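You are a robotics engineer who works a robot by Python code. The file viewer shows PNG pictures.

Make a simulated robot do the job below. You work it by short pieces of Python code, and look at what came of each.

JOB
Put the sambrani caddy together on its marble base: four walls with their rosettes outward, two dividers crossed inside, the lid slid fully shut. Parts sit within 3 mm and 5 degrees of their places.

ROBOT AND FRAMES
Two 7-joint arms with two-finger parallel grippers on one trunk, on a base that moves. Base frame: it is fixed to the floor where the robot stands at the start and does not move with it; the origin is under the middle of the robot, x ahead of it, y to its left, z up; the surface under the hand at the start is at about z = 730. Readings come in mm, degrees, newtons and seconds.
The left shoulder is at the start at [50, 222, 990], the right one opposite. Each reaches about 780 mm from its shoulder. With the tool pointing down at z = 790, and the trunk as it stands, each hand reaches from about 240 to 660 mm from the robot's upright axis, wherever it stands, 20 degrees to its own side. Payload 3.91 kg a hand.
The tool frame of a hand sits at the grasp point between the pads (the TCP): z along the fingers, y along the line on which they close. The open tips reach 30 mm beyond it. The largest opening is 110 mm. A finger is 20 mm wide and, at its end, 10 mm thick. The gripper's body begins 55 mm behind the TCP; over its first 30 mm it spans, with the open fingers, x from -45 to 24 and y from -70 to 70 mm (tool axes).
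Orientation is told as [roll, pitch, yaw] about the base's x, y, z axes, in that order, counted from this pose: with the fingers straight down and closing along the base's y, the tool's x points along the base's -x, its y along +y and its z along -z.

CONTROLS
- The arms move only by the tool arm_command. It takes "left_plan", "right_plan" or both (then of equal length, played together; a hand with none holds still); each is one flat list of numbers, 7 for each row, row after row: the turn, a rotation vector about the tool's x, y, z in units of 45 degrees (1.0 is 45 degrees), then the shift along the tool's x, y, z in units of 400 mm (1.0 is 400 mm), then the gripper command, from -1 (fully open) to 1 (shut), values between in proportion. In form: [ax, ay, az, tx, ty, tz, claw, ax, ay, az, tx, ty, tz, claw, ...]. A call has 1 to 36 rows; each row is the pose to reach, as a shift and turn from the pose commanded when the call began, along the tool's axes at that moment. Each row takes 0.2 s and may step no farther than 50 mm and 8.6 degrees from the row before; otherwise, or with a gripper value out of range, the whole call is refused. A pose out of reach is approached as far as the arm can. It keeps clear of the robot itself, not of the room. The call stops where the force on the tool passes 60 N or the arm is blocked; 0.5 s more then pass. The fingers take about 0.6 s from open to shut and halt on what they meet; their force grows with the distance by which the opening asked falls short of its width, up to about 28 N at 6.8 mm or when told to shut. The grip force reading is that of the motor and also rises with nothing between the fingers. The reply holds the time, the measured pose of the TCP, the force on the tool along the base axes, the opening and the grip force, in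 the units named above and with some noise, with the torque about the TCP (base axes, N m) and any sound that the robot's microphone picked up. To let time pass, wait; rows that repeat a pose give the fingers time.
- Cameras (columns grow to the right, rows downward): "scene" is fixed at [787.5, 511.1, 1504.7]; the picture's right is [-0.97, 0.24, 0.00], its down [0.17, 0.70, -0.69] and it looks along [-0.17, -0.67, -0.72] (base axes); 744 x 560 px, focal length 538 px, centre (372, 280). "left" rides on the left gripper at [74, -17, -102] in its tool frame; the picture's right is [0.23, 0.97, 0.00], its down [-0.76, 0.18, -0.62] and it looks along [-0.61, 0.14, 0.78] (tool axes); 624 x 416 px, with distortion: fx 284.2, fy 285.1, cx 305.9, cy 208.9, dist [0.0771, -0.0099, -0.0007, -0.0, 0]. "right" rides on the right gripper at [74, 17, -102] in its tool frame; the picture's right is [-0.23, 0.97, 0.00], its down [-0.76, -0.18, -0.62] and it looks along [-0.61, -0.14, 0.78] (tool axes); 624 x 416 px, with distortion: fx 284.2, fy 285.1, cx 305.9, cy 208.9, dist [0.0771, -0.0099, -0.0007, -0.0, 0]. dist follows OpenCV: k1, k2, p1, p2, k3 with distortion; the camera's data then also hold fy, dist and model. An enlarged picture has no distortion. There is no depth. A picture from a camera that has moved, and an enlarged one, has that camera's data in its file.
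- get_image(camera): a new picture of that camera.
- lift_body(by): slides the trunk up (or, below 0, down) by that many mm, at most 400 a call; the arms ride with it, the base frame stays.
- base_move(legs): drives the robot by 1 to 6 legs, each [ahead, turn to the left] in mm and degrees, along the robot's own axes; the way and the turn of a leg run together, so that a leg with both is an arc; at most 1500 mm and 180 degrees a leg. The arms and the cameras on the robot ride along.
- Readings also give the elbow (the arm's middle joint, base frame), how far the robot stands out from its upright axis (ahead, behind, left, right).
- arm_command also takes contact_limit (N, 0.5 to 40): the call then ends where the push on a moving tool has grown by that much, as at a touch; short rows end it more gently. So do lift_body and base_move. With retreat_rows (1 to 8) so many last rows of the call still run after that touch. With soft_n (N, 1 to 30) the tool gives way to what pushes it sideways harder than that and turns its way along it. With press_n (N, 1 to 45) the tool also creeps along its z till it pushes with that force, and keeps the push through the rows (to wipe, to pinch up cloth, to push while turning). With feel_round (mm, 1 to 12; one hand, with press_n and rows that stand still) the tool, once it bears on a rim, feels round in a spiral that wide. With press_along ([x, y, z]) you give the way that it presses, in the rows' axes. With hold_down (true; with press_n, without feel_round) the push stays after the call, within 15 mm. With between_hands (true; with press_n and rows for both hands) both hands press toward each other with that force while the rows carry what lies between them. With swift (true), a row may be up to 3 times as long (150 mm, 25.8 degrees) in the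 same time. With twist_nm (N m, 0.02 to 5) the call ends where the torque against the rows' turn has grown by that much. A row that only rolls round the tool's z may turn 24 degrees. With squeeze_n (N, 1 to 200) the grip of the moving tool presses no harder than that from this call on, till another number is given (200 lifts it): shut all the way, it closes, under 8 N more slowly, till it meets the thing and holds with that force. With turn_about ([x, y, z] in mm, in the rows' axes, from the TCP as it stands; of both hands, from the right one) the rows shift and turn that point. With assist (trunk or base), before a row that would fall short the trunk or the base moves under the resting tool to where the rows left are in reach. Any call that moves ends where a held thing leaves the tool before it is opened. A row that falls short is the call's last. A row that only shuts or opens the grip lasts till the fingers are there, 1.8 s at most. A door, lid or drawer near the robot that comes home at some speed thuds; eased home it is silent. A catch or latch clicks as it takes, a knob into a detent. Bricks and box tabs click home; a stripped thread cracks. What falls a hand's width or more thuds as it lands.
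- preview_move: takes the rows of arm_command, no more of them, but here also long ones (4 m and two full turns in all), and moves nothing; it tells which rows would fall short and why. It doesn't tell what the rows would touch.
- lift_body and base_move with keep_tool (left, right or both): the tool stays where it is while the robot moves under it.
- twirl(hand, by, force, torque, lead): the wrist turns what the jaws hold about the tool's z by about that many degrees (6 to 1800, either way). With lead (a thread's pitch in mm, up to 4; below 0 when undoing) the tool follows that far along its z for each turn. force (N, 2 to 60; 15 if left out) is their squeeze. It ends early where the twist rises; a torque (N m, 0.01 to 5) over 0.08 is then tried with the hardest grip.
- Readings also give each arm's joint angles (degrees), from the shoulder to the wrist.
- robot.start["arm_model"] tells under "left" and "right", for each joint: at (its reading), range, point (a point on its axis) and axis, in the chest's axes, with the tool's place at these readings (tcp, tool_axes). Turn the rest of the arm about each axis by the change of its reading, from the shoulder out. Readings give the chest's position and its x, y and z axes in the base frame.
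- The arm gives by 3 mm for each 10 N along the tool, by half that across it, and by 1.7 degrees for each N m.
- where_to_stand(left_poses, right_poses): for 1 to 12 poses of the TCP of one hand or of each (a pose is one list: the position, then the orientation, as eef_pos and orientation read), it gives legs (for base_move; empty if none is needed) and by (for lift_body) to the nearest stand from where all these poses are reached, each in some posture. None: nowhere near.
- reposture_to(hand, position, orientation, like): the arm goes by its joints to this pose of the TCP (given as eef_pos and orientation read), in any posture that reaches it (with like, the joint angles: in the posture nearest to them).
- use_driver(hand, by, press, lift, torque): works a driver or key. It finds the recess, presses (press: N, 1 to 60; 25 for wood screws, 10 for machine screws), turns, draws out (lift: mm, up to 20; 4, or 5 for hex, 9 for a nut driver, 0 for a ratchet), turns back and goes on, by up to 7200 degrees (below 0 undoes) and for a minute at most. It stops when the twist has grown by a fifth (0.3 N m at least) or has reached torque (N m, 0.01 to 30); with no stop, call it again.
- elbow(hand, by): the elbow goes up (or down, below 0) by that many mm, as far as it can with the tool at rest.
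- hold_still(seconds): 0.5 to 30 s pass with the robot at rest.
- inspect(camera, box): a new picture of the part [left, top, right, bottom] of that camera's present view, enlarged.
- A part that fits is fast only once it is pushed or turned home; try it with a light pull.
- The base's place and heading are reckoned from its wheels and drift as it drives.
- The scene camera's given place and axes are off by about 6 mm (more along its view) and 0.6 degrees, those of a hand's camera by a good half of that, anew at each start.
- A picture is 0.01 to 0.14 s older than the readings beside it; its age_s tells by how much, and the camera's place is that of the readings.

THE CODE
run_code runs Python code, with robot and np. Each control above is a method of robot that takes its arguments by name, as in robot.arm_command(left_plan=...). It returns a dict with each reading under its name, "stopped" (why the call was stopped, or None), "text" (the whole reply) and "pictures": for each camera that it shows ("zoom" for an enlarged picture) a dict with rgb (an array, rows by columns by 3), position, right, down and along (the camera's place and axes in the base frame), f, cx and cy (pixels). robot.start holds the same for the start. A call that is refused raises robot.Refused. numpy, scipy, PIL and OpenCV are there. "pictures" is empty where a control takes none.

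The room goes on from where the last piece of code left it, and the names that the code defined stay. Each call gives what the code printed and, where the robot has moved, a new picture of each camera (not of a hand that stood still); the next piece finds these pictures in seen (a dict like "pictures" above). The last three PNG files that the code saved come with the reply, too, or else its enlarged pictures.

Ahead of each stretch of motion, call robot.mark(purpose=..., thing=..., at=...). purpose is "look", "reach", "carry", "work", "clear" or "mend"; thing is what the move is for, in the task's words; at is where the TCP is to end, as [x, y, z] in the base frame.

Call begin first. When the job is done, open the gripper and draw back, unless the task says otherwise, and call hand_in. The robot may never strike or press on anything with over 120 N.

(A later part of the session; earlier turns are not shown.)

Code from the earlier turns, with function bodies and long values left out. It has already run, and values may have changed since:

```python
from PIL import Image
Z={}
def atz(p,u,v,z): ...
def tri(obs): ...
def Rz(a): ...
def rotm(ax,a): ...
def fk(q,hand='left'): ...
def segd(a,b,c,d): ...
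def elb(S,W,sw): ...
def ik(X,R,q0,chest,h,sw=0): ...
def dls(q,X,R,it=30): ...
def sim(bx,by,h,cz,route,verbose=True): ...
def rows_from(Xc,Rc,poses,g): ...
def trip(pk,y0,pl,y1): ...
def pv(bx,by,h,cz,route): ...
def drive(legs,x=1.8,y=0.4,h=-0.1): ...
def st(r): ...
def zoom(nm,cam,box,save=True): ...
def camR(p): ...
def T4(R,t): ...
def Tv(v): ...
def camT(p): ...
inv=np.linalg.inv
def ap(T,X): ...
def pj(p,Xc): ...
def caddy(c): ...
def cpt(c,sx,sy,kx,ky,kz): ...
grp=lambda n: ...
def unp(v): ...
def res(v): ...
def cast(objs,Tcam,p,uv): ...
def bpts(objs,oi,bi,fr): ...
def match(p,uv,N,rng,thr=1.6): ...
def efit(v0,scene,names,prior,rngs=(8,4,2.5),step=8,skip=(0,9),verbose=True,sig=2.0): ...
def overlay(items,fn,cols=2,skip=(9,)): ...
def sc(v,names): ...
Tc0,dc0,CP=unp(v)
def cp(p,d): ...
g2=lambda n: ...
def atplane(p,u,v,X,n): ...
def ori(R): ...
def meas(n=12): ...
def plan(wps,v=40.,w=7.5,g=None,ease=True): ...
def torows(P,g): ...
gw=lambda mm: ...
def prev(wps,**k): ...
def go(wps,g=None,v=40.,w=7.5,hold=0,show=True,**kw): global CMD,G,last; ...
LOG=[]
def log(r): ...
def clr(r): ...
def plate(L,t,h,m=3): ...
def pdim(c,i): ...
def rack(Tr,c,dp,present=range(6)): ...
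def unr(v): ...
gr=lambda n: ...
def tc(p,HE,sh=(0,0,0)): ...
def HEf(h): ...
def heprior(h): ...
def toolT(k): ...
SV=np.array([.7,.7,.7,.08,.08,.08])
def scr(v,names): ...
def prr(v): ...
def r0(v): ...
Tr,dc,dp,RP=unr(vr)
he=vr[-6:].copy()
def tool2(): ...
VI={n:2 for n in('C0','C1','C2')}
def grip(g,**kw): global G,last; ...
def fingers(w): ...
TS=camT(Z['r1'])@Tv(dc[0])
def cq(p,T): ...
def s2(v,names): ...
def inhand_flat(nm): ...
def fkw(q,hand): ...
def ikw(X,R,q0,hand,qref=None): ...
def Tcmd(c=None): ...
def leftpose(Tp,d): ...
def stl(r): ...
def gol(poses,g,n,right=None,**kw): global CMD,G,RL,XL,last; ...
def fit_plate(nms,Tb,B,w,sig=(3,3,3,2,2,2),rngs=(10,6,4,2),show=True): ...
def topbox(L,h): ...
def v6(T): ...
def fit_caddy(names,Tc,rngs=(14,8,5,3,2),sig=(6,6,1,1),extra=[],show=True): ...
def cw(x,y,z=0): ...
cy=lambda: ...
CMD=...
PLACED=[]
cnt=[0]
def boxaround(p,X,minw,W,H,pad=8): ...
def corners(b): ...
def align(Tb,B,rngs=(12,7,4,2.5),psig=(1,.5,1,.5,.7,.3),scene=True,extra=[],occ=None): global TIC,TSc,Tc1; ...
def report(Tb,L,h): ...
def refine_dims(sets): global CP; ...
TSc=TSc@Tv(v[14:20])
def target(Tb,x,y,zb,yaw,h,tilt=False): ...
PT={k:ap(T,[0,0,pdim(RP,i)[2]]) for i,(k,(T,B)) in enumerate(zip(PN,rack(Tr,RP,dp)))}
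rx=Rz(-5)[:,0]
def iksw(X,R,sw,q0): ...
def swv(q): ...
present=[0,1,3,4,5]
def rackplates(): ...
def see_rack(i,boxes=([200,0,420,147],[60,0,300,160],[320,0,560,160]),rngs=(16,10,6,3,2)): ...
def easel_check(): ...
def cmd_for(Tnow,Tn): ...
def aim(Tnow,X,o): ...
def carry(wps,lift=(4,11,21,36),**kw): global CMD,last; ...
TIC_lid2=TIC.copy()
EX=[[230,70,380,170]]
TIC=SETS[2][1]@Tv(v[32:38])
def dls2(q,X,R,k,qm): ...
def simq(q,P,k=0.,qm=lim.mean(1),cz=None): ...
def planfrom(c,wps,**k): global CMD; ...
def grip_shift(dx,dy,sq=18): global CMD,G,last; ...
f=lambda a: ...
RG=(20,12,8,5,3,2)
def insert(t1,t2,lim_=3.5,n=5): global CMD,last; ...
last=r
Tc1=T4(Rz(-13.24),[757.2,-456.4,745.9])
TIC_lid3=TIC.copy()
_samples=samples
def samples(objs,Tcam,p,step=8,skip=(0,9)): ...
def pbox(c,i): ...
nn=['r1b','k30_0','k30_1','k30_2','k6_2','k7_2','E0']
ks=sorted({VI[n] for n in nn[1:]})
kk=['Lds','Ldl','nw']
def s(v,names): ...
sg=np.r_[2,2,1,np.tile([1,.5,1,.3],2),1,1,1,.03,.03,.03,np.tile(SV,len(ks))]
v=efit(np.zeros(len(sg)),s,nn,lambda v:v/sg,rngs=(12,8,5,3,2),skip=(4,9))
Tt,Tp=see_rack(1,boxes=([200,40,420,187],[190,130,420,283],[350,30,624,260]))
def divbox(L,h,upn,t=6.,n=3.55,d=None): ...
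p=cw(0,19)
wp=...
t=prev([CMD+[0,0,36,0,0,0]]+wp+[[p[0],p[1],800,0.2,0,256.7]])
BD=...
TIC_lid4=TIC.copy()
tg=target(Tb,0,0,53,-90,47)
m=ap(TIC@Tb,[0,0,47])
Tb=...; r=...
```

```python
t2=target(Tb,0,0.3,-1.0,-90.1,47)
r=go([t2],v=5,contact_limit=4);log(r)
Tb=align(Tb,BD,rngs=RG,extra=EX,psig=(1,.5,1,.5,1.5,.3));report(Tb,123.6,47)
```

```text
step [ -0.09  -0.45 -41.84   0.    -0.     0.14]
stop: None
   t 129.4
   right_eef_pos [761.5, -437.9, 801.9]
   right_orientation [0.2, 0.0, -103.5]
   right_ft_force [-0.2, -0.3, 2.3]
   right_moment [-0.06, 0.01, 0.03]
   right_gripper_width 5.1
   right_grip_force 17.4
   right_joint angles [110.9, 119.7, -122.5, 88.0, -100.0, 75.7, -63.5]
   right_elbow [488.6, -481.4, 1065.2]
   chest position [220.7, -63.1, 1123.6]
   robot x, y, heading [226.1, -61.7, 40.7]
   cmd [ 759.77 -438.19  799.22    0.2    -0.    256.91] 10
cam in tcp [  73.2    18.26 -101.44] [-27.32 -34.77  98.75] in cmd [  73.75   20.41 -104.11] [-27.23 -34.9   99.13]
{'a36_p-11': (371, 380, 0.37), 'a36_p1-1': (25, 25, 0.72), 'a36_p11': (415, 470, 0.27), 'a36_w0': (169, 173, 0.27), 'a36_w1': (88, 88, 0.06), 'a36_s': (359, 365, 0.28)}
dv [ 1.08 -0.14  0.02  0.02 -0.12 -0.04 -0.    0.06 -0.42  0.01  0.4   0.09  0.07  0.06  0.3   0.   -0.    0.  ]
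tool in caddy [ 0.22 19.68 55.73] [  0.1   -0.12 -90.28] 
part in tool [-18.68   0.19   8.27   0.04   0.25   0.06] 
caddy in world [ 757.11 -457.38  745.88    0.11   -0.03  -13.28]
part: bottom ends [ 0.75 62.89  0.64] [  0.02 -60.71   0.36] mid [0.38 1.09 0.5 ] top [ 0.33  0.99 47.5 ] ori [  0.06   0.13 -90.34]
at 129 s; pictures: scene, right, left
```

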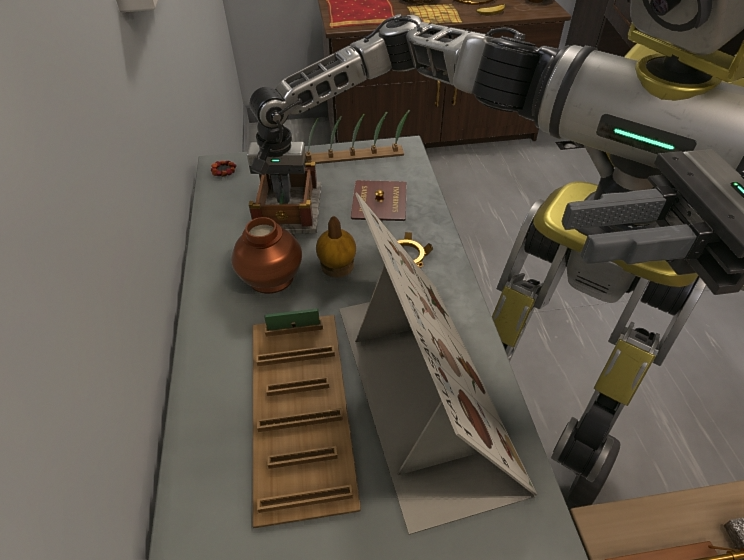

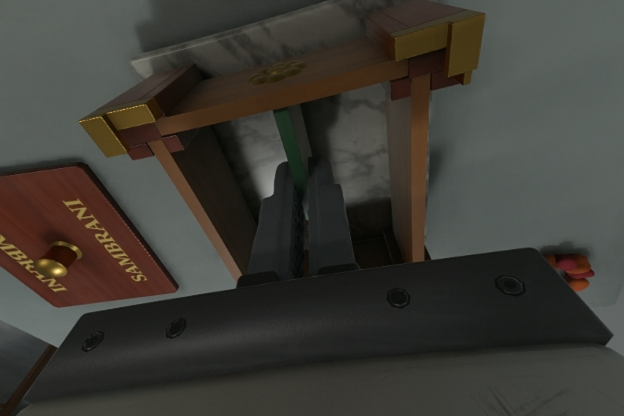

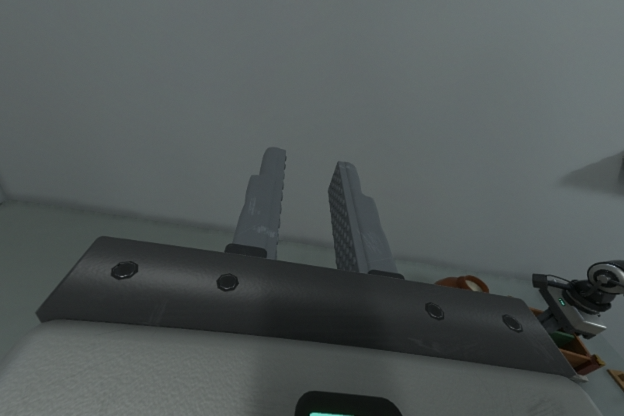

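```python
robot.mark(purpose='clear',thing='long divider',at=[761,-438,850])
r=grip(gw(26));log(r)
Tb=align(Tb,BD,rngs=RG,extra=EX+[[230,150,400,275]],psig=(1,.5,1,.5,1.5,.3));report(Tb,123.6,47)
TD2=TIC@Tb
CMD[:3]=toolT(-1)[:3,3]
g6=PT['D1']-rx*23+[0,0,8];print(g6)
wp=[[CMD[0],CMD[1],852,0.2,0,256.9],[768,-395,905,0,0,245],[785,-280,918,0,0,215],[780,-170,910,0,0,187],[g6[0],g6[1],865,0,0,175]]
qq,o=simq(last['right_joint angles'],plan(wp+[[*g6,0,0,175]]),.012);print(qq,o.T.round(),sep='\n');t=prev(wp+[[*g6,0,0,175]]);print(t)
if 'every row' in t and o[:,1].min()>85:
    robot.mark(purpose='reach',thing='short divider',at=[float(x) for x in g6])
    r=go(wp);log(r);clr(r);print(swv(r['right_joint angles']))
    Tt,Tp=see_rack(0,boxes=([200,0,420,147],[190,60,420,213]))
```

```text
stop: None
   t 130.0
   right_eef_pos [761.8, -436.0, 800.9]
   right_orientation [0.2, 0.0, -102.9]
   right_ft_force [0.3, -0.5, -0.1]
   right_moment [0.02, 0.02, -0.01]
   right_gripper_width 26.0
   right_grip_force 0.0
   right_joint angles [110.9, 119.7, -122.6, 88.0, -100.0, 75.5, -64.0]
   right_elbow [488.6, -481.4, 1065.2]
   chest position [220.8, -63.1, 1123.6]
   robot x, y, heading [226.2, -61.7, 40.7]
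cam in tcp [  73.37   17.91 -100.74] [-27.26 -34.49  98.84] in cmd [  76.02   19.15 -102.42] [-27.3  -34.43  98.66]
{'a37_p-1-1': (11, 12, 0.49), 'a37_p-11': (374, 381, 0.37), 'a37_p1-1': (22, 22, 0.05), 'a37_p11': (413, 447, 0.3), 'a37_w0': (166, 168, 0.36), 'a37_w1': (99, 99, 0.07), 'a37_w2': (152, 161, 0.23), 'a37_s': (375, 381, 0.24)}
dv [-0.99 -0.03 -0.36  0.05 -0.19  0.06  0.37  0.03 -0.94  0.11 -0.12  0.36  0.02  0.03  0.45 -0.   -0.    0.  ]
tool in caddy [ 0.16 19.79 54.61] [  0.15  -0.1  -89.78] 
part in tool [-18.31   0.23   7.34   0.16   0.14   0.42] 
caddy in world [ 757.56 -455.28  745.48    0.19   -0.07  -13.18]
part: bottom ends [ 0.69 63.3   0.35] [  0.24 -60.3    0.27] mid [0.47 1.5  0.31] top [ 0.47  1.47 47.31] ori [ -0.01   0.04 -90.21]
[766.01 -98.97 793.92]
[  78.55   72.63 -103.08  101.45  -98.65   67.26   76.46]
[[ 87.  90.  93.  94.  94.  93.  92.  91.  90.  89.  88.  87.  86.  84.  81.  78.  77.]
 [289. 290. 290. 289. 275. 257. 240. 222. 206. 190. 176. 161. 143. 123. 103.  90.  86.]]
every row is in reach
stop: None
   t 133.5
   right_eef_pos [766.7, -99.5, 863.3]
   right_orientation [0.0, -0.2, 174.6]
   right_ft_force [-0.4, 0.0, 0.6]
   right_moment [0.01, -0.01, 0.0]
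   right_gripper_width 26.0
   right_grip_force 0.0
   right_joint angles [103.5, 75.2, -119.2, 106.4, -91.1, 73.6, 76.3]
   right_elbow [658.5, -354.8, 1137.9]
   chest position [220.9, -63.2, 1123.5]
   robot x, y, heading [226.1, -61.7, 40.7]
   cmd [766.01 -98.97 865.     0.     0.   175.  ] 15
cam in tcp [  74.69   18.12 -100.96] [-27.35 -34.58  98.7 ] in cmd [ 75.65  19.11 -99.  ] [-27.44 -34.86  99.05]
easel clearance (axis): upper 227 fore 115
77.19177364475257
{'k38_0': (96, 96, 0.13), 'k38_1': (74, 74, 0.18)}
dv [-0.16 -0.39 -1.15  0.02  0.    0.01]
panel top in tool [22.24 -0.5  77.91] tool [766.93 -99.63 863.89] [ -0.04  -0.17 174.59]
at 133 s; pictures: scene, right, left, ov.png
```

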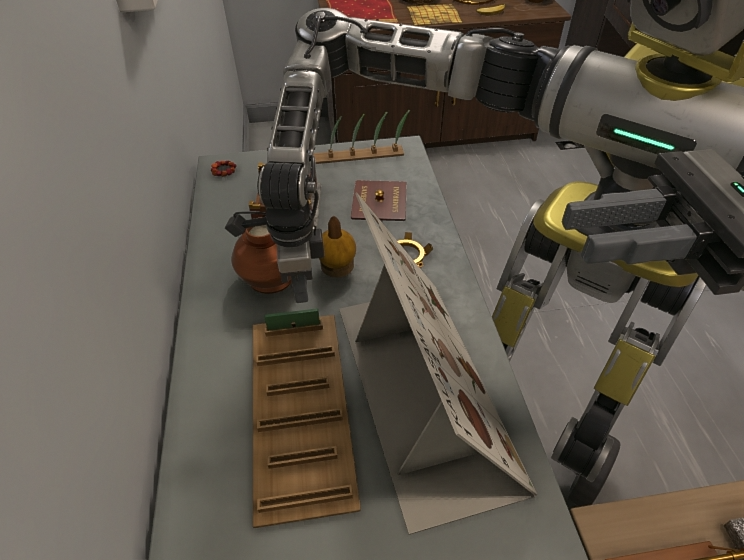

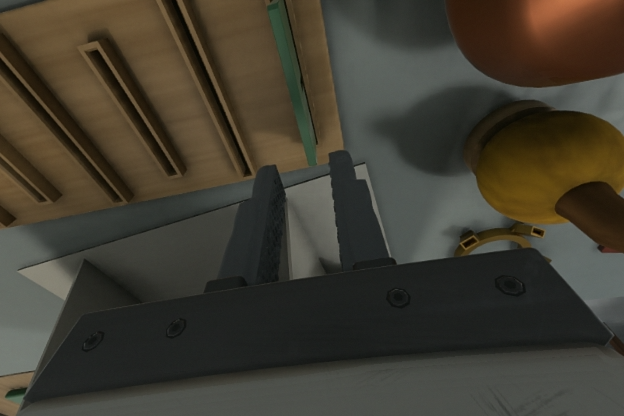

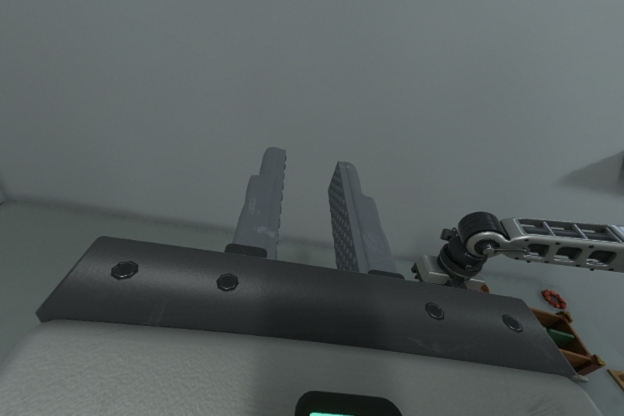

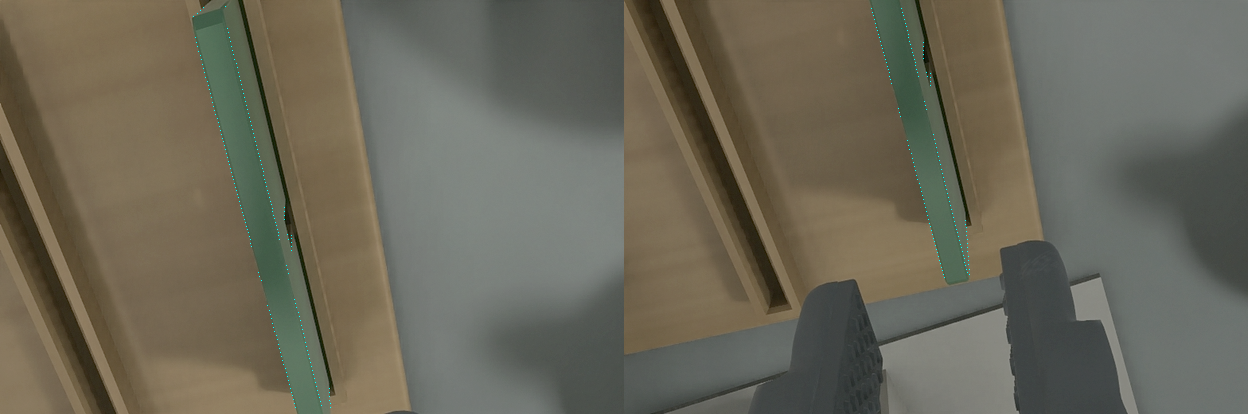

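```python
tg=aim(Tt,ap(Tp,[-23,0,-12])+[0,0,20],[0,0,175.3]);print(tg)
r=go([tg],g=gw(18),v=30);log(r);clr(r)
Tt,Tp=see_rack(0,boxes=([190,0,410,147],[190,110,420,263]))
b=ap(inv(Tt)@Tp,[0,0,-10]);print(b)
p=cw(-b[0],1)
wp=[[772,-115,890,0,0,175],[775,-200,940,0,0,173],[760,-320,940,0,0,170],[p[0]+2,p[1]+6,905,0.1,0,166.8],[p[0],p[1],868,0.15,0,166.7]]
t=prev([CMD+[0,0,36,0,0,0]]+wp+[[p[0],p[1],800,0.2,0,166.7]]);print(t)
if 'every row' in t and abs(b[1])<2 and grip_shift(0,b[1]-0.2):
    robot.mark(purpose='carry',thing='short divider',at=[p[0],p[1],802])
    r=carry(wp);present.remove(0)
    if not r['stopped']:
        BD1=divbox(93.6,47,False);PLACED.append((TD2,BD*[1,1,1,1,1,1,0]+[0,0,0,0,0,0,5]))
        Tb=align(Tv([b[0],0.2,b[2]-10.5,0.1,0,0]),BD1,rngs=RG);report(Tb,93.6,47)
        Image.open('ov.png').resize((1800,903)).save('ovs.png')
```

```text
[765.07 -98.45 795.02   0.     0.   175.3 ]
stop: None
   t 134.9
   right_eef_pos [763.8, -100.1, 795.3]
   right_orientation [0.1, -0.2, 175.2]
   right_ft_force [0.9, 0.6, 0.2]
   right_moment [0.01, 0.03, -0.01]
   right_gripper_width 17.3
   right_grip_force 0.1
   right_joint angles [93.7, 71.0, -121.5, 102.0, -94.9, 62.6, 77.2]
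   right_elbow [669.1, -338.3, 1119.1]
   chest position [220.9, -63.1, 1123.5]
   robot x, y, heading [226.1, -61.7, 40.7]
   cmd [765.07 -98.45 795.02   0.     0.   175.3 ] 4
cam in tcp [  75.73   15.87 -101.14] [-27.37 -34.41  98.82] in cmd [  74.93   17.57 -101.18] [-27.6  -34.5   98.92]
easel clearance (axis): upper 209 fore 87
{'k39_0': (97, 98, 0.1), 'k39_1': (91, 91, 0.11)}
dv [ 0.08 -0.72 -1.32  0.02 -0.01  0.01]
panel top in tool [24.03 -0.04 10.09] tool [764.99 -98.95 796.07] [  0.13  -0.13 175.16]
[24.05 -0.08 20.09]
every row is in reach
grip 4.9 24.0 [0.1, 0.3, 0.1]
stop: None
   t 139.6
   right_eef_pos [731.9, -453.2, 866.2]
   right_orientation [0.4, 0.1, 166.7]
   right_ft_force [0.4, 0.3, 0.1]
   right_moment [-0.02, 0.03, 0.03]
   right_gripper_width 5.0
   right_grip_force 17.1
   right_joint angles [105.7, 127.2, -106.6, 96.9, -100.3, 87.3, 25.2]
   right_elbow [442.7, -488.9, 1072.8]
   chest position [220.9, -63.1, 1123.6]
   robot x, y, heading [226.1, -61.7, 40.7]
cam in tcp [  73.73   17.12 -100.65] [-27.41 -34.48  98.83] in cmd [ 72.25  20.36 -99.05] [-27.49 -34.19  98.94]
easel clearance (axis): upper 291 fore 322
swivel 94.29212169309777
{'a40_p-1-1': (278, 281, 0.37), 'a40_p-11': (263, 268, 0.71), 'a40_p11': (328, 336, 0.65), 'a40_w0': (210, 210, 0.2), 'a40_s': (595, 601, 0.34)}
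dv [ 0.5  -0.56 -0.1   0.01  0.14  0.01 -0.08 -0.03  0.32 -0.05  0.12  0.06  0.05  0.21  0.61  0.01 -0.01 -0.  ]
tool in caddy [-24.9   -2.2  119.66] [  0.43   0.29 179.88] 
part in tool [23.98  0.17  9.91  0.05  0.12  0.06] 
caddy in world [ 756.28 -456.78  745.74    0.      0.14  -13.23]
part: bottom ends [46.27 -2.95 63.21] [-47.33  -2.66  62.54] mid [-0.53 -2.81 62.88] top [ -0.87  -2.5  109.87] ori [  0.38   0.42 179.82]
at 140 s; pictures: scene, right, left, ovs.png
```

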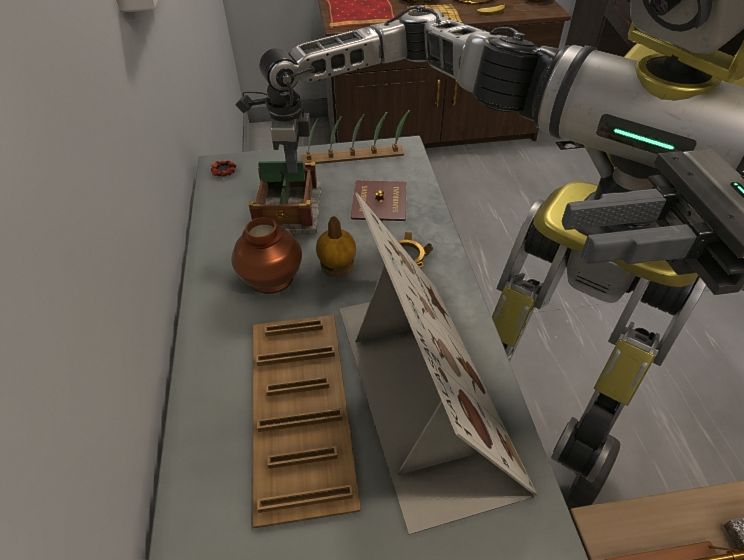

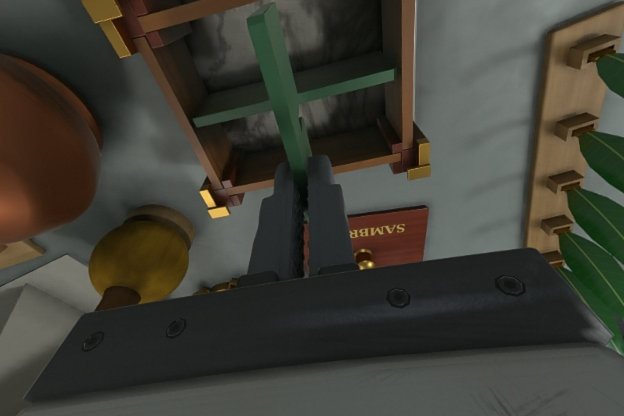

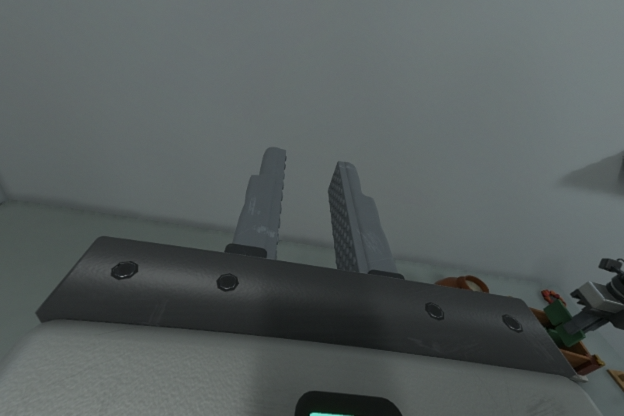

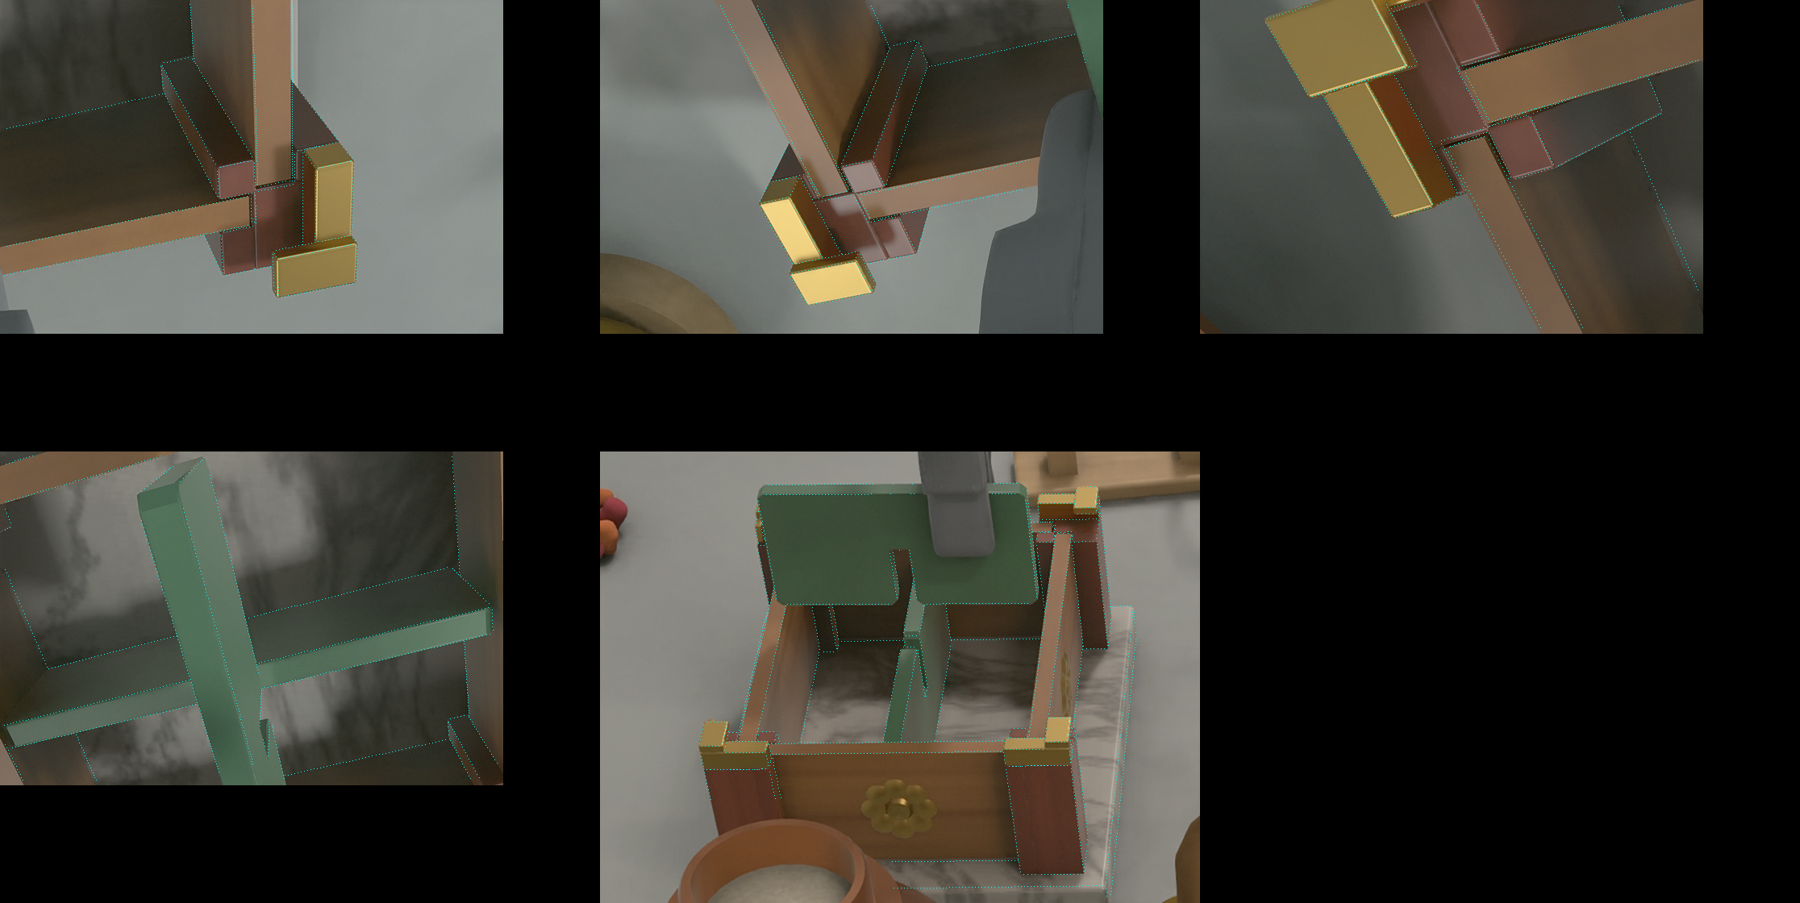

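```python
def fit_placed(Tb,B,boxes,idx,sig=(1,.5,.7,.5,.5,.3),scene=True):
    cnt[0]+=1;names=[n for n in align.names if scene or n[-1]!='s']
    for k,b in enumerate(boxes): n='q%d_%d'%(cnt[0],k);zoom(n,'right',b,False);names.append(n)
    BC=caddy(CP);F=fingers(last['right_gripper_width']);pot=(np.eye(4),np.array([[-15,45,165,230,0,108,9]],float));HE=HEf(he)
    def s(v,nn):
        T=TIC@Tv(v[:6]);pl=list(PLACED)
        for j,i in enumerate(idx):
            Bi=PLACED[i][1].copy();Bi[:,6]=6 if i>3 else 3;pl[i]=(PLACED[i][0]@Tv(v[12+6*j:][:6]),Bi)
        o=[(np.eye(4),BC),(T@Tb,B),(T,F),pot]+pl
        return [(o,TSc@Tv(v[6:12]) if n[-1]=='s' else T@HE) for n in nn]
    sg=np.r_[1,1,1,.2,.2,.3,1,1,1,.03,.03,.03,np.tile(sig,len(idx))];v0=np.zeros(len(sg));v0[6:12]=align.v[12:18]
    v=efit(v0,s,names,lambda v:v/sg,rngs=(8,5,3,2),step=7,skip=(0,9,5));out=[]
    for j,i in enumerate(idx):
        T=PLACED[i][0]@Tv(v[12+6*j:][:6]);out.append(T);L=PLACED[i][1][:,1].max();zt=0 if i>3 else 49.6
        print(i,'top ends',ap(T,[L,0,zt]),ap(T,[-L,0,zt]),'d',v[12+6*j:][:6])
    return out
o=fit_placed(Tb,BD1,[[180,65,290,138],[295,40,405,113]],[0,1,2,3,4])
TD2=o[-1];PLACED[4]=(TD2,PLACED[4][1]);nc=TD2[:3,3];print('notch',nc)
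tg=target(Tb,nc[0],nc[1],53,179.85,47);ta=target(Tb,nc[0],nc[1],53,179.85,47,tilt=True)
r=go([(tg+ta)/2],v=15,hold=1,show=False);log(r)
Tb=align(Tb,BD1,rngs=RG);report(Tb,93.6,47)
```

```text
{'a40_p-1-1': (496, 501, 0.26), 'a40_p-11': (436, 442, 0.25), 'a40_p11': (507, 522, 0.4), 'a40_w0': (552, 567, 0.2), 'a40_s': (942, 973, 0.33), 'q41_0': (365, 372, 0.24), 'q41_1': (335, 352, 0.32)}
0 top ends [ 46.92 -65.64  49.93] [-46.08 -65.41  49.83] d [ 0.47 -0.03  0.28 -0.35 -0.06 -0.14]
1 top ends [50.79 62.07 49.9 ] [ 50.67 -60.93  49.97] d [ 0.54 -0.21  0.34 -0.39  0.03 -0.06]
2 top ends [46.53 66.2  49.72] [-46.47  66.17  49.67] d [ 0.06  0.98  0.1   0.63 -0.03  0.02]
3 top ends [-50.48  61.87  49.54] [-50.93 -61.13  49.67] d [ 0.32  0.36  0.01  0.6   0.06 -0.21]
4 top ends [ 0.58 63.06 47.13] [  0.1  -60.54  47.11] d [-0.22 -0.13  0.19 -0.23 -0.03  0.01]
notch [ 0.34  1.26 47.12]
step [ 1.73  3.81 -9.86 -0.    0.    0.03]
step [ 2.05  3.34 -9.69 -0.38 -0.42  0.03]
cam in tcp [  74.32   15.81 -100.92] [-27.46 -34.59  98.79] in cmd [  72.75   19.83 -100.95] [-27.47 -34.75  98.87]
{'a42_p-1-1': (282, 285, 0.39), 'a42_p-11': (273, 277, 0.72), 'a42_p11': (305, 313, 0.49), 'a42_w0': (203, 203, 0.24), 'a42_s': (596, 600, 0.3)}
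dv [ 0.67 -0.5   0.59  0.06  0.14 -0.   -0.05  0.02 -0.    0.02 -0.04 -0.05 -0.    0.12  0.62  0.01 -0.    0.  ]
tool in caddy [-23.89   2.29 111.37] [ -0.15  -0.17 179.8 ] 
part in tool [23.93  0.19  9.9   0.06  0.09  0.01] 
caddy in world [ 756.15 -456.79  746.44   -0.05    0.14  -13.24]
part: bottom ends [46.74  2.05 54.33] [-46.86   2.39  54.46] mid [-0.06  2.22 54.39] top [  0.01   2.05 101.39] ori [ -0.21  -0.08 179.79]
at 141 s; pictures: scene, right, left
```

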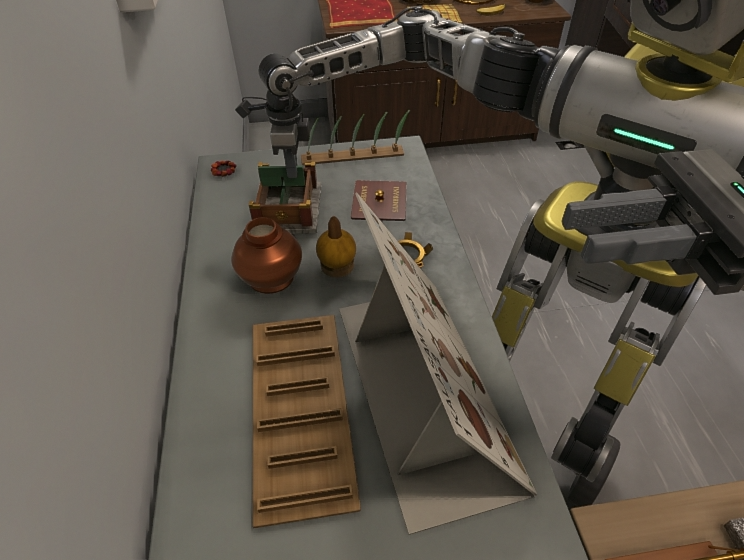

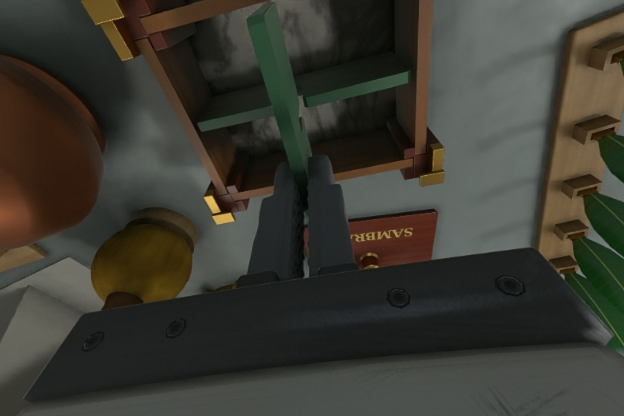

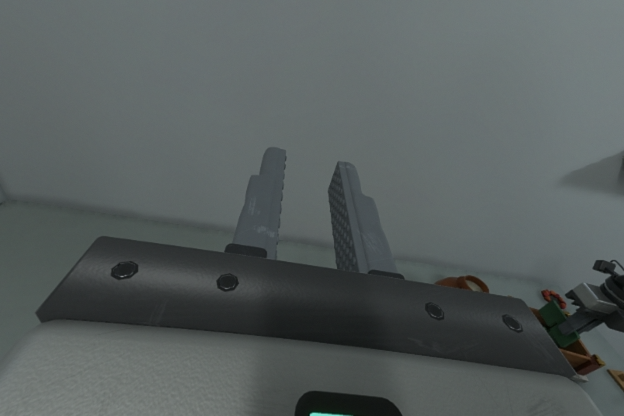

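```python
t1=target(Tb,0.15,1.45,51.5,179.85,47);t2=target(Tb,0.15,1.45,27.5,179.85,47)
r=insert(t1,t2,n=6)
Tb=align(Tb,BD1,rngs=RG);report(Tb,93.6,47)
o=fit_placed(Tb,BD1,[[175,80,285,153],[300,50,440,143]],[4]);print(o[0][:3,3])
```

```text
step [ 0.02 -0.83 -2.89 -0.   -0.    0.06]
step [ -0.01  -0.87 -26.89  -0.    -0.     0.06]
stop: None
   t 142.4
   right_eef_pos [733.8, -448.8, 831.7]
   right_orientation [-0.1, -0.3, 166.6]
   right_ft_force [-0.2, 0.3, 0.2]
   right_moment [0.02, 0.03, -0.01]
   right_gripper_width 5.0
   right_grip_force 17.1
   right_joint angles [107.9, 126.1, -113.9, 94.4, -101.0, 82.0, 25.1]
   right_elbow [452.1, -488.9, 1066.2]
   chest position [220.9, -63.2, 1123.6]
   robot x, y, heading [226.1, -61.7, 40.7]
cam in tcp [  75.02   17.91 -100.53] [-27.42 -34.57  98.79] in cmd [  73.44   20.29 -100.75] [-27.42 -34.75  98.93]
{'a43_p-1-1': (283, 287, 0.44), 'a43_p-11': (263, 269, 0.76), 'a43_p11': (328, 347, 0.42), 'a43_w0': (167, 167, 0.24), 'a43_s': (583, 593, 0.29)}
dv [ 0.83 -0.59  0.17 -0.    0.07 -0.06  0.02 -0.04 -0.15 -0.03 -0.05  0.07 -0.01  0.08  0.61  0.   -0.    0.  ]
tool in caddy [-23.14   2.21  84.87] [ -0.09  -0.21 179.86] 
part in tool [23.95  0.15  9.76  0.03  0.04  0.08] 
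caddy in world [ 756.14 -456.78  746.04    0.01    0.07  -13.3 ]
part: bottom ends [47.43  1.95 27.89] [-46.17   2.3   28.16] mid [ 0.63  2.12 28.02] top [ 0.77  2.02 75.02] ori [ -0.12  -0.17 179.79]
{'a43_p-1-1': (288, 292, 0.43), 'a43_p-11': (263, 269, 0.72), 'a43_p11': (328, 347, 0.4), 'a43_w0': (347, 365, 0.29), 'a43_s': (634, 643, 0.32), 'q44_0': (244, 259, 0.61), 'q44_1': (262, 269, 0.41)}
4 top ends [ 0.62 63.04 47.35] [  0.04 -60.55  46.9 ] d [-0.01 -0.01 -0.    0.01  0.2   0.05]
[ 0.33  1.25 47.12]
at 142 s; pictures: scene, right, left
```

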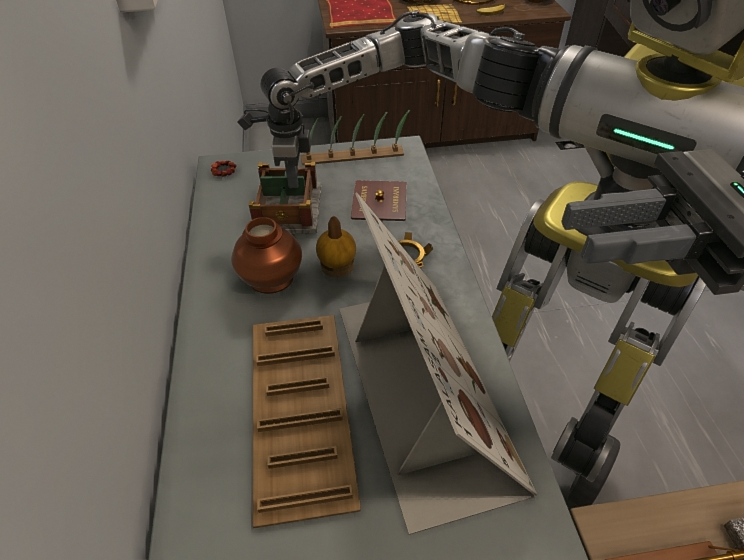

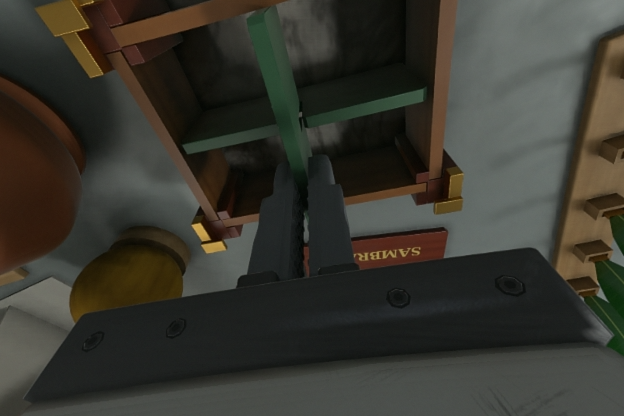

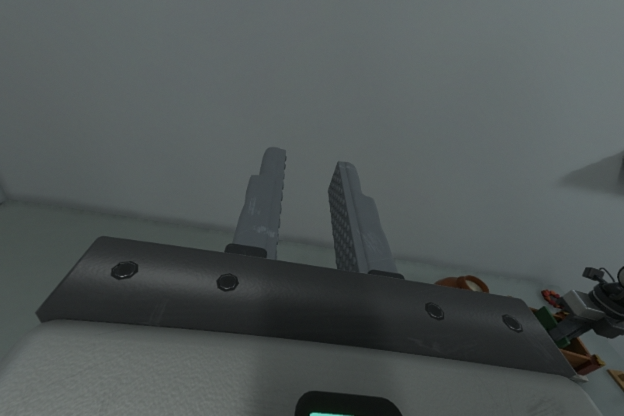

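```python
t1=target(Tb,0.3,1.2,26,179.8,47);t2=target(Tb,0.3,1.2,17,179.8,47)
r=insert(t1,t2,lim_=3.5)
Tb=align(Tb,BD1,rngs=RG,psig=(1,.5,1,.5,1.5,.3));report(Tb,93.6,47)
m=ap(TIC@Tb,[0,0,47])
if not r['stopped'] and m[2]<20 and np.linalg.norm(r['right_ft_force'])<2.5:
    t2=target(Tb,0.3,min(m[1],1.2),-1.0,179.8,47)
    r=go([t2],v=4,contact_limit=4.5);log(r)
    Tb=align(Tb,BD1,rngs=RG,psig=(1,.5,1,.5,1.5,.3));report(Tb,93.6,47)
```

```text
step [-0.53 -0.83 -2.02  0.   -0.    0.01]
step [ -0.53  -0.84 -11.02   0.    -0.     0.01]
stop: None
   t 143.9
   right_eef_pos [733.5, -449.7, 819.8]
   right_orientation [-0.1, -0.4, 166.6]
   right_ft_force [-0.6, 0.1, -0.6]
   right_moment [-0.01, -0.01, -0.01]
   right_gripper_width 5.0
   right_grip_force 16.5
   right_joint angles [108.1, 125.8, -116.1, 93.6, -101.1, 80.0, 25.0]
   right_elbow [454.0, -486.4, 1066.0]
   chest position [220.9, -63.1, 1123.6]
   robot x, y, heading [226.1, -61.7, 40.7]
cam in tcp [  75.19   17.21 -101.16] [-27.4  -34.4   98.81] in cmd [  74.03   19.62 -100.37] [-27.48 -34.66  98.95]
{'a45_p-1-1': (279, 284, 0.41), 'a45_p-11': (266, 271, 0.74), 'a45_p11': (352, 367, 0.49), 'a45_w0': (151, 151, 0.26), 'a45_s': (564, 574, 0.28)}
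dv [ 0.42 -0.86 -0.25  0.03  0.06 -0.03 -0.02  0.07 -0.47  0.05  0.12  0.04  0.02  0.1   0.48  0.   -0.   -0.  ]
tool in caddy [-23.46   1.78  73.62] [ -0.07  -0.27 179.84] 
part in tool [23.92  0.22  9.29  0.08  0.17  0.12] 
caddy in world [ 756.51 -457.17  745.63   -0.03    0.06  -13.27]
part: bottom ends [47.13  1.41 17.13] [-46.47   1.86  17.3 ] mid [ 0.33  1.64 17.21] top [ 0.41  1.51 64.21] ori [ -0.16  -0.11 179.73]
step [ -0.12  -0.47 -18.21   0.    -0.     0.07]
stop: None
   t 145.5
   right_eef_pos [734.1, -450.2, 804.2]
   right_orientation [-0.1, -0.3, 166.6]
   right_ft_force [0.0, -0.5, 3.2]
   right_moment [-0.01, 0.0, 0.01]
   right_gripper_width 5.0
   right_grip_force 17.3
   right_joint angles [108.7, 125.2, -119.5, 92.1, -101.2, 76.8, 24.8]
   right_elbow [456.2, -488.8, 1068.3]
   chest position [220.6, -62.9, 1123.7]
   robot x, y, heading [226.1, -61.7, 40.7]
   cmd [ 735.25 -448.52  802.1    -0.04   -0.21  166.88] 6
cam in tcp [  75.01   16.57 -101.12] [-27.3  -34.47  98.72] in cmd [  74.35   18.95 -103.09] [-27.28 -34.68  98.95]
{'a46_p-1-1': (203, 207, 0.31), 'a46_p-11': (189, 194, 0.67), 'a46_p11': (411, 432, 0.46), 'a46_w0': (136, 138, 0.28), 'a46_s': (521, 529, 0.26)}
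dv [ 0.18 -0.35  0.65  0.01  0.12 -0.04  0.14 -0.12  0.26 -0.07 -0.14  0.02  0.08  0.05  0.31  0.   -0.   -0.  ]
tool in caddy [-23.08   1.32  57.1 ] [ -0.12  -0.1  179.88] 
part in tool [24.07  0.1   9.55  0.02  0.02  0.13] 
caddy in world [ 756.82 -456.71  746.5     0.      0.12  -13.28]
part: bottom ends [47.71  1.1   0.46] [-45.89   1.51   0.58] mid [0.91 1.3  0.52] top [ 0.97  1.19 47.52] ori [ -0.14  -0.08 179.75]
at 146 s; pictures: scene, right
```

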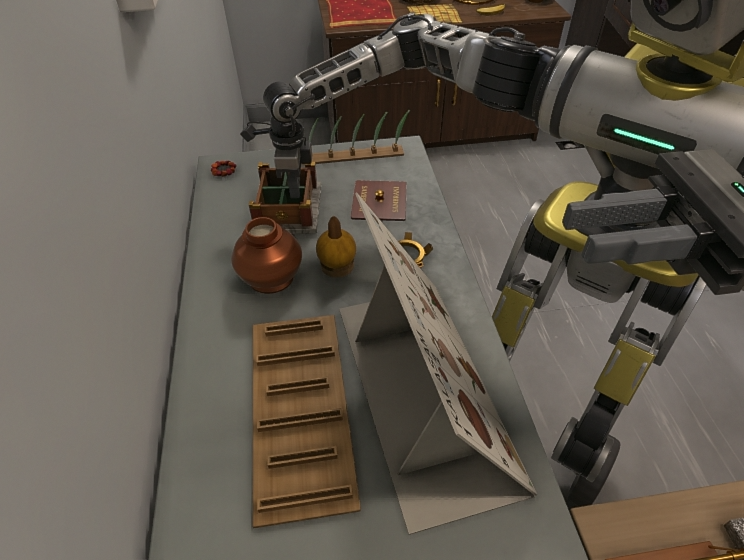

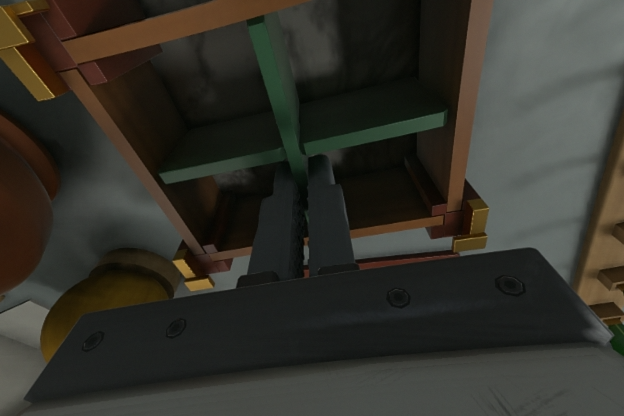

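```python
robot.mark(purpose='clear',thing='short divider',at=[734,-450,852])
r=grip(gw(22));log(r)
PLACED.append((TIC@Tb,BD1*[1,1,1,1,1,1,0]+[0,0,0,0,0,0,5]))
zoom('lidS','scene',[330,162,430,237],False);Z['lidS']=Z['lid']
HE=HEf(he);LC={'lid2':TIC_lid2@HE,'lid3':TIC_lid3@HE,'lid4':TIC_lid4@HE,'lidS':TSc}
c4=np.array([atz(cq(Z['lid'],TSc),*uv,-8.8) for uv in [(178,123),(584,132),(577,432),(139,418)]]);print(c4)
def lidbox(a,b,t): return np.array([[-a/2,a/2,-b/2,b/2,-t,0,7]],float)
nn=list(LC)
def s(v,names):
    o=[(T4(Rz(v[3]),v[:3]),lidbox(*v[4:7]))];return [(o,LC[n]@Tv(v[7+6*nn.index(n):][:6])) for n in names]
d=c4[0]-c4[1]+c4[3]-c4[2];v0=np.r_[c4.mean(0),np.degrees(np.arctan2(d[1],d[0])),121,139,6,np.zeros(24)]
v=efit(v0,s,nn,lambda v:(v-v0)/np.r_[5,5,2,3,3,3,1,np.tile([.3,.3,.3,.06,.06,.06],4)],rngs=(14,8,5,3,2));print(v[:7],efit.sd[:7])
overlay(list(zip(nn,s(v,nn))),'ovl.png');TLid=T4(Rz(v[3]),v[:3]);LD=v[4:7].copy();print(v6(Tc1@TLid))
```

```text
stop: None
   t 146.1
   right_eef_pos [735.2, -450.1, 803.4]
   right_orientation [0.0, -0.3, 166.6]
   right_ft_force [0.0, -0.8, 0.1]
   right_moment [0.05, 0.01, 0.04]
   right_gripper_width 22.3
   right_grip_force 0.0
   right_joint angles [108.7, 125.2, -119.7, 92.1, -101.3, 76.6, 24.9]
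   right_elbow [456.2, -488.8, 1068.3]
   chest position [220.8, -63.1, 1123.6]
   robot x, y, heading [226.2, -61.7, 40.7]
cam in tcp [ 72.26  18.13 -99.88] [-27.29 -34.64  98.6 ] in cmd [  72.64   19.96 -101.08] [-27.34 -34.76  98.87]
[[-153.48  -98.96   -8.8 ]
 [-274.17  -91.99   -8.8 ]
 [-265.33   45.53   -8.8 ]
 [-144.71   37.29   -8.8 ]]
{'lid2': (187, 187, 0.31), 'lid3': (236, 236, 0.25), 'lid4': (228, 229, 0.2), 'lidS': (198, 216, 0.24)}
[-208.62  -28.38   -9.52   -3.72  120.63  138.39    5.65] [0.34 0.33 0.4  0.06 0.16 0.19 0.12]
[ 547.63 -436.25  736.38    0.      0.    -16.96]
at 146 s; pictures: scene, right, left, ovl.png
```

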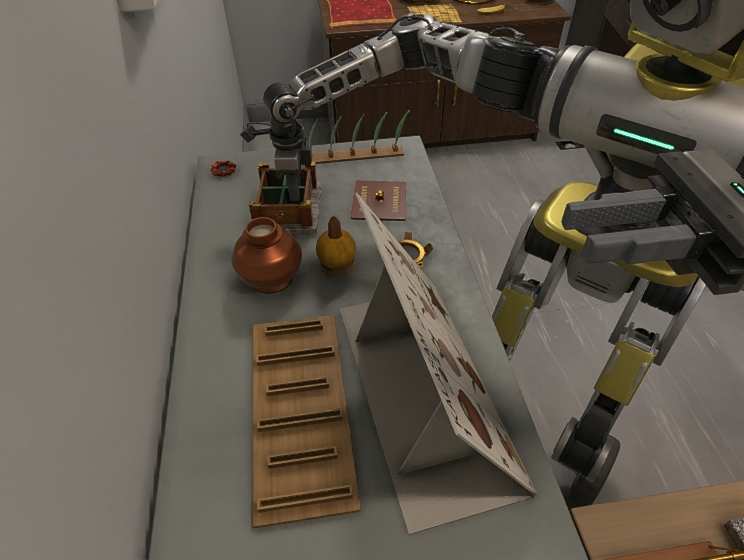

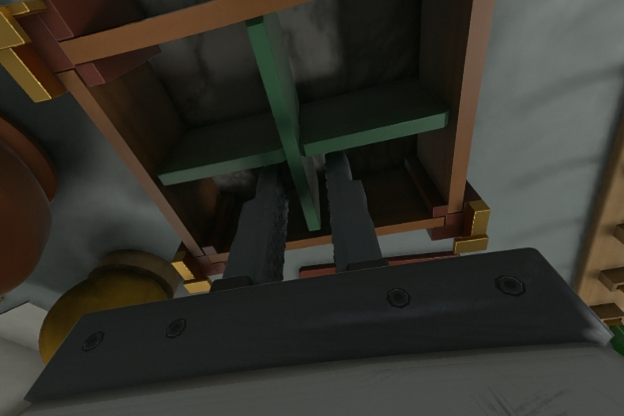

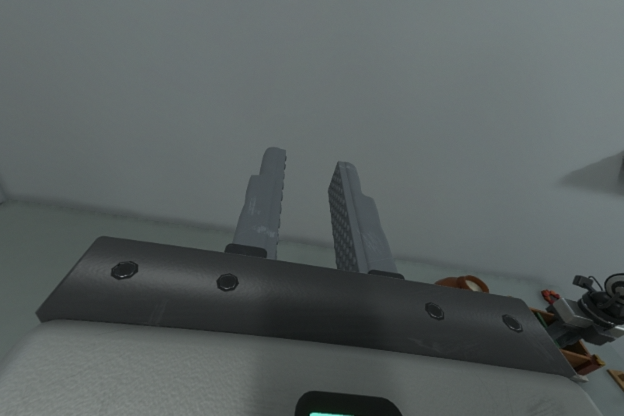

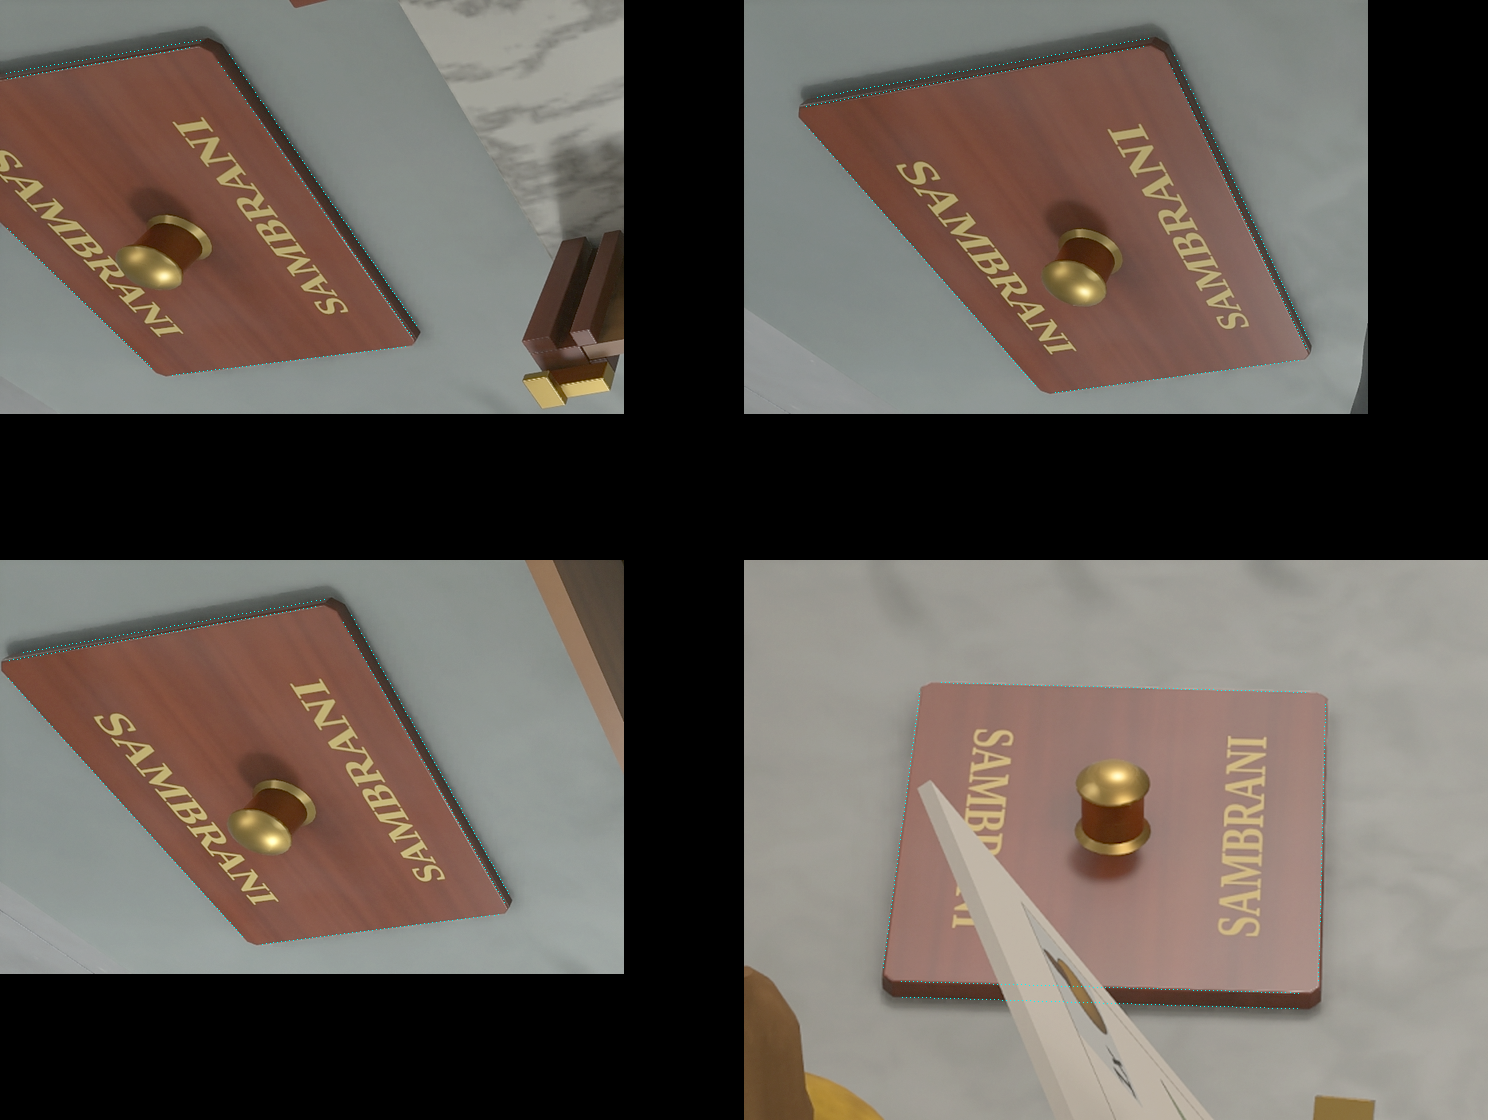

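```python
Tc1=T4(Rz(-13.28),[756.8,-456.7,745.9]);Lw=Tc1@TLid;pl=Lw[:3,3];yl=v6(Lw)[5];print(pl,yl)
print('knob cap',tri([(cq(Z['lidS'],TSc),369,224),(cq(Z['lid3'],LC['lid3']),330,282),(cq(Z['lid2'],LC['lid2']),149,268)])[0]-TLid[:3,3])
CMD[:3]=toolT(-1)[:3,3]
for y0 in (270,180):
    wp=[[CMD[0],CMD[1],850,0,0,166.8],[690,-446,872,0,0,166.8+(y0-180)*.3],[pl[0]+8,pl[1],850,0,0,y0+yl],[pl[0],pl[1],820,0,0,y0+yl]]
    rest=[[pl[0],pl[1],767,0,0,y0+yl],[pl[0],pl[1],800,0,0,y0+yl],[*cw(-135,0,86.5),0,0,y0-13.28],[*cw(2,0,86.5),0,0,y0-13.28]]
    print(prev(wp+rest));qq,o=simq(last['right_joint angles'],plan(wp+rest[:1]),.012);print(qq,o.T.round(),fkw(qq,'right')[0],fkw(qq,'right')[2][3],sep='\n')
```

```text
[ 547.24 -436.4   736.38] -16.9997181743072
knob cap [-0.67 -0.01 16.47]
every row is in reach
[  46.67  127.61 -123.15  120.95 -104.31   18.77  -37.99]
[[ 88.  90.  90.  89.  88.  86.  85.  83.  82.  80.  78.  64.  49.  34.  27.  23.  21.]
 [291. 291. 291. 291. 291. 291. 291. 291. 291. 291. 291. 291. 291. 291. 291. 291. 291.]]
[ 547.28 -436.94  767.5 ]
[ 464.09 -471.59 1231.73]
every row is in reach
[  40.26  125.24 -120.68  120.95 -105.9    14.31   56.23]
[[ 88.  90.  91.  90.  88.  51.  29.  22.  16.  16.]
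 [291. 291. 291. 291. 291. 291. 291. 291. 291. 291.]]
[ 547.28 -436.94  767.5 ]
[ 484.09 -463.74 1237.88]
at 146 s; pictures: scene
```

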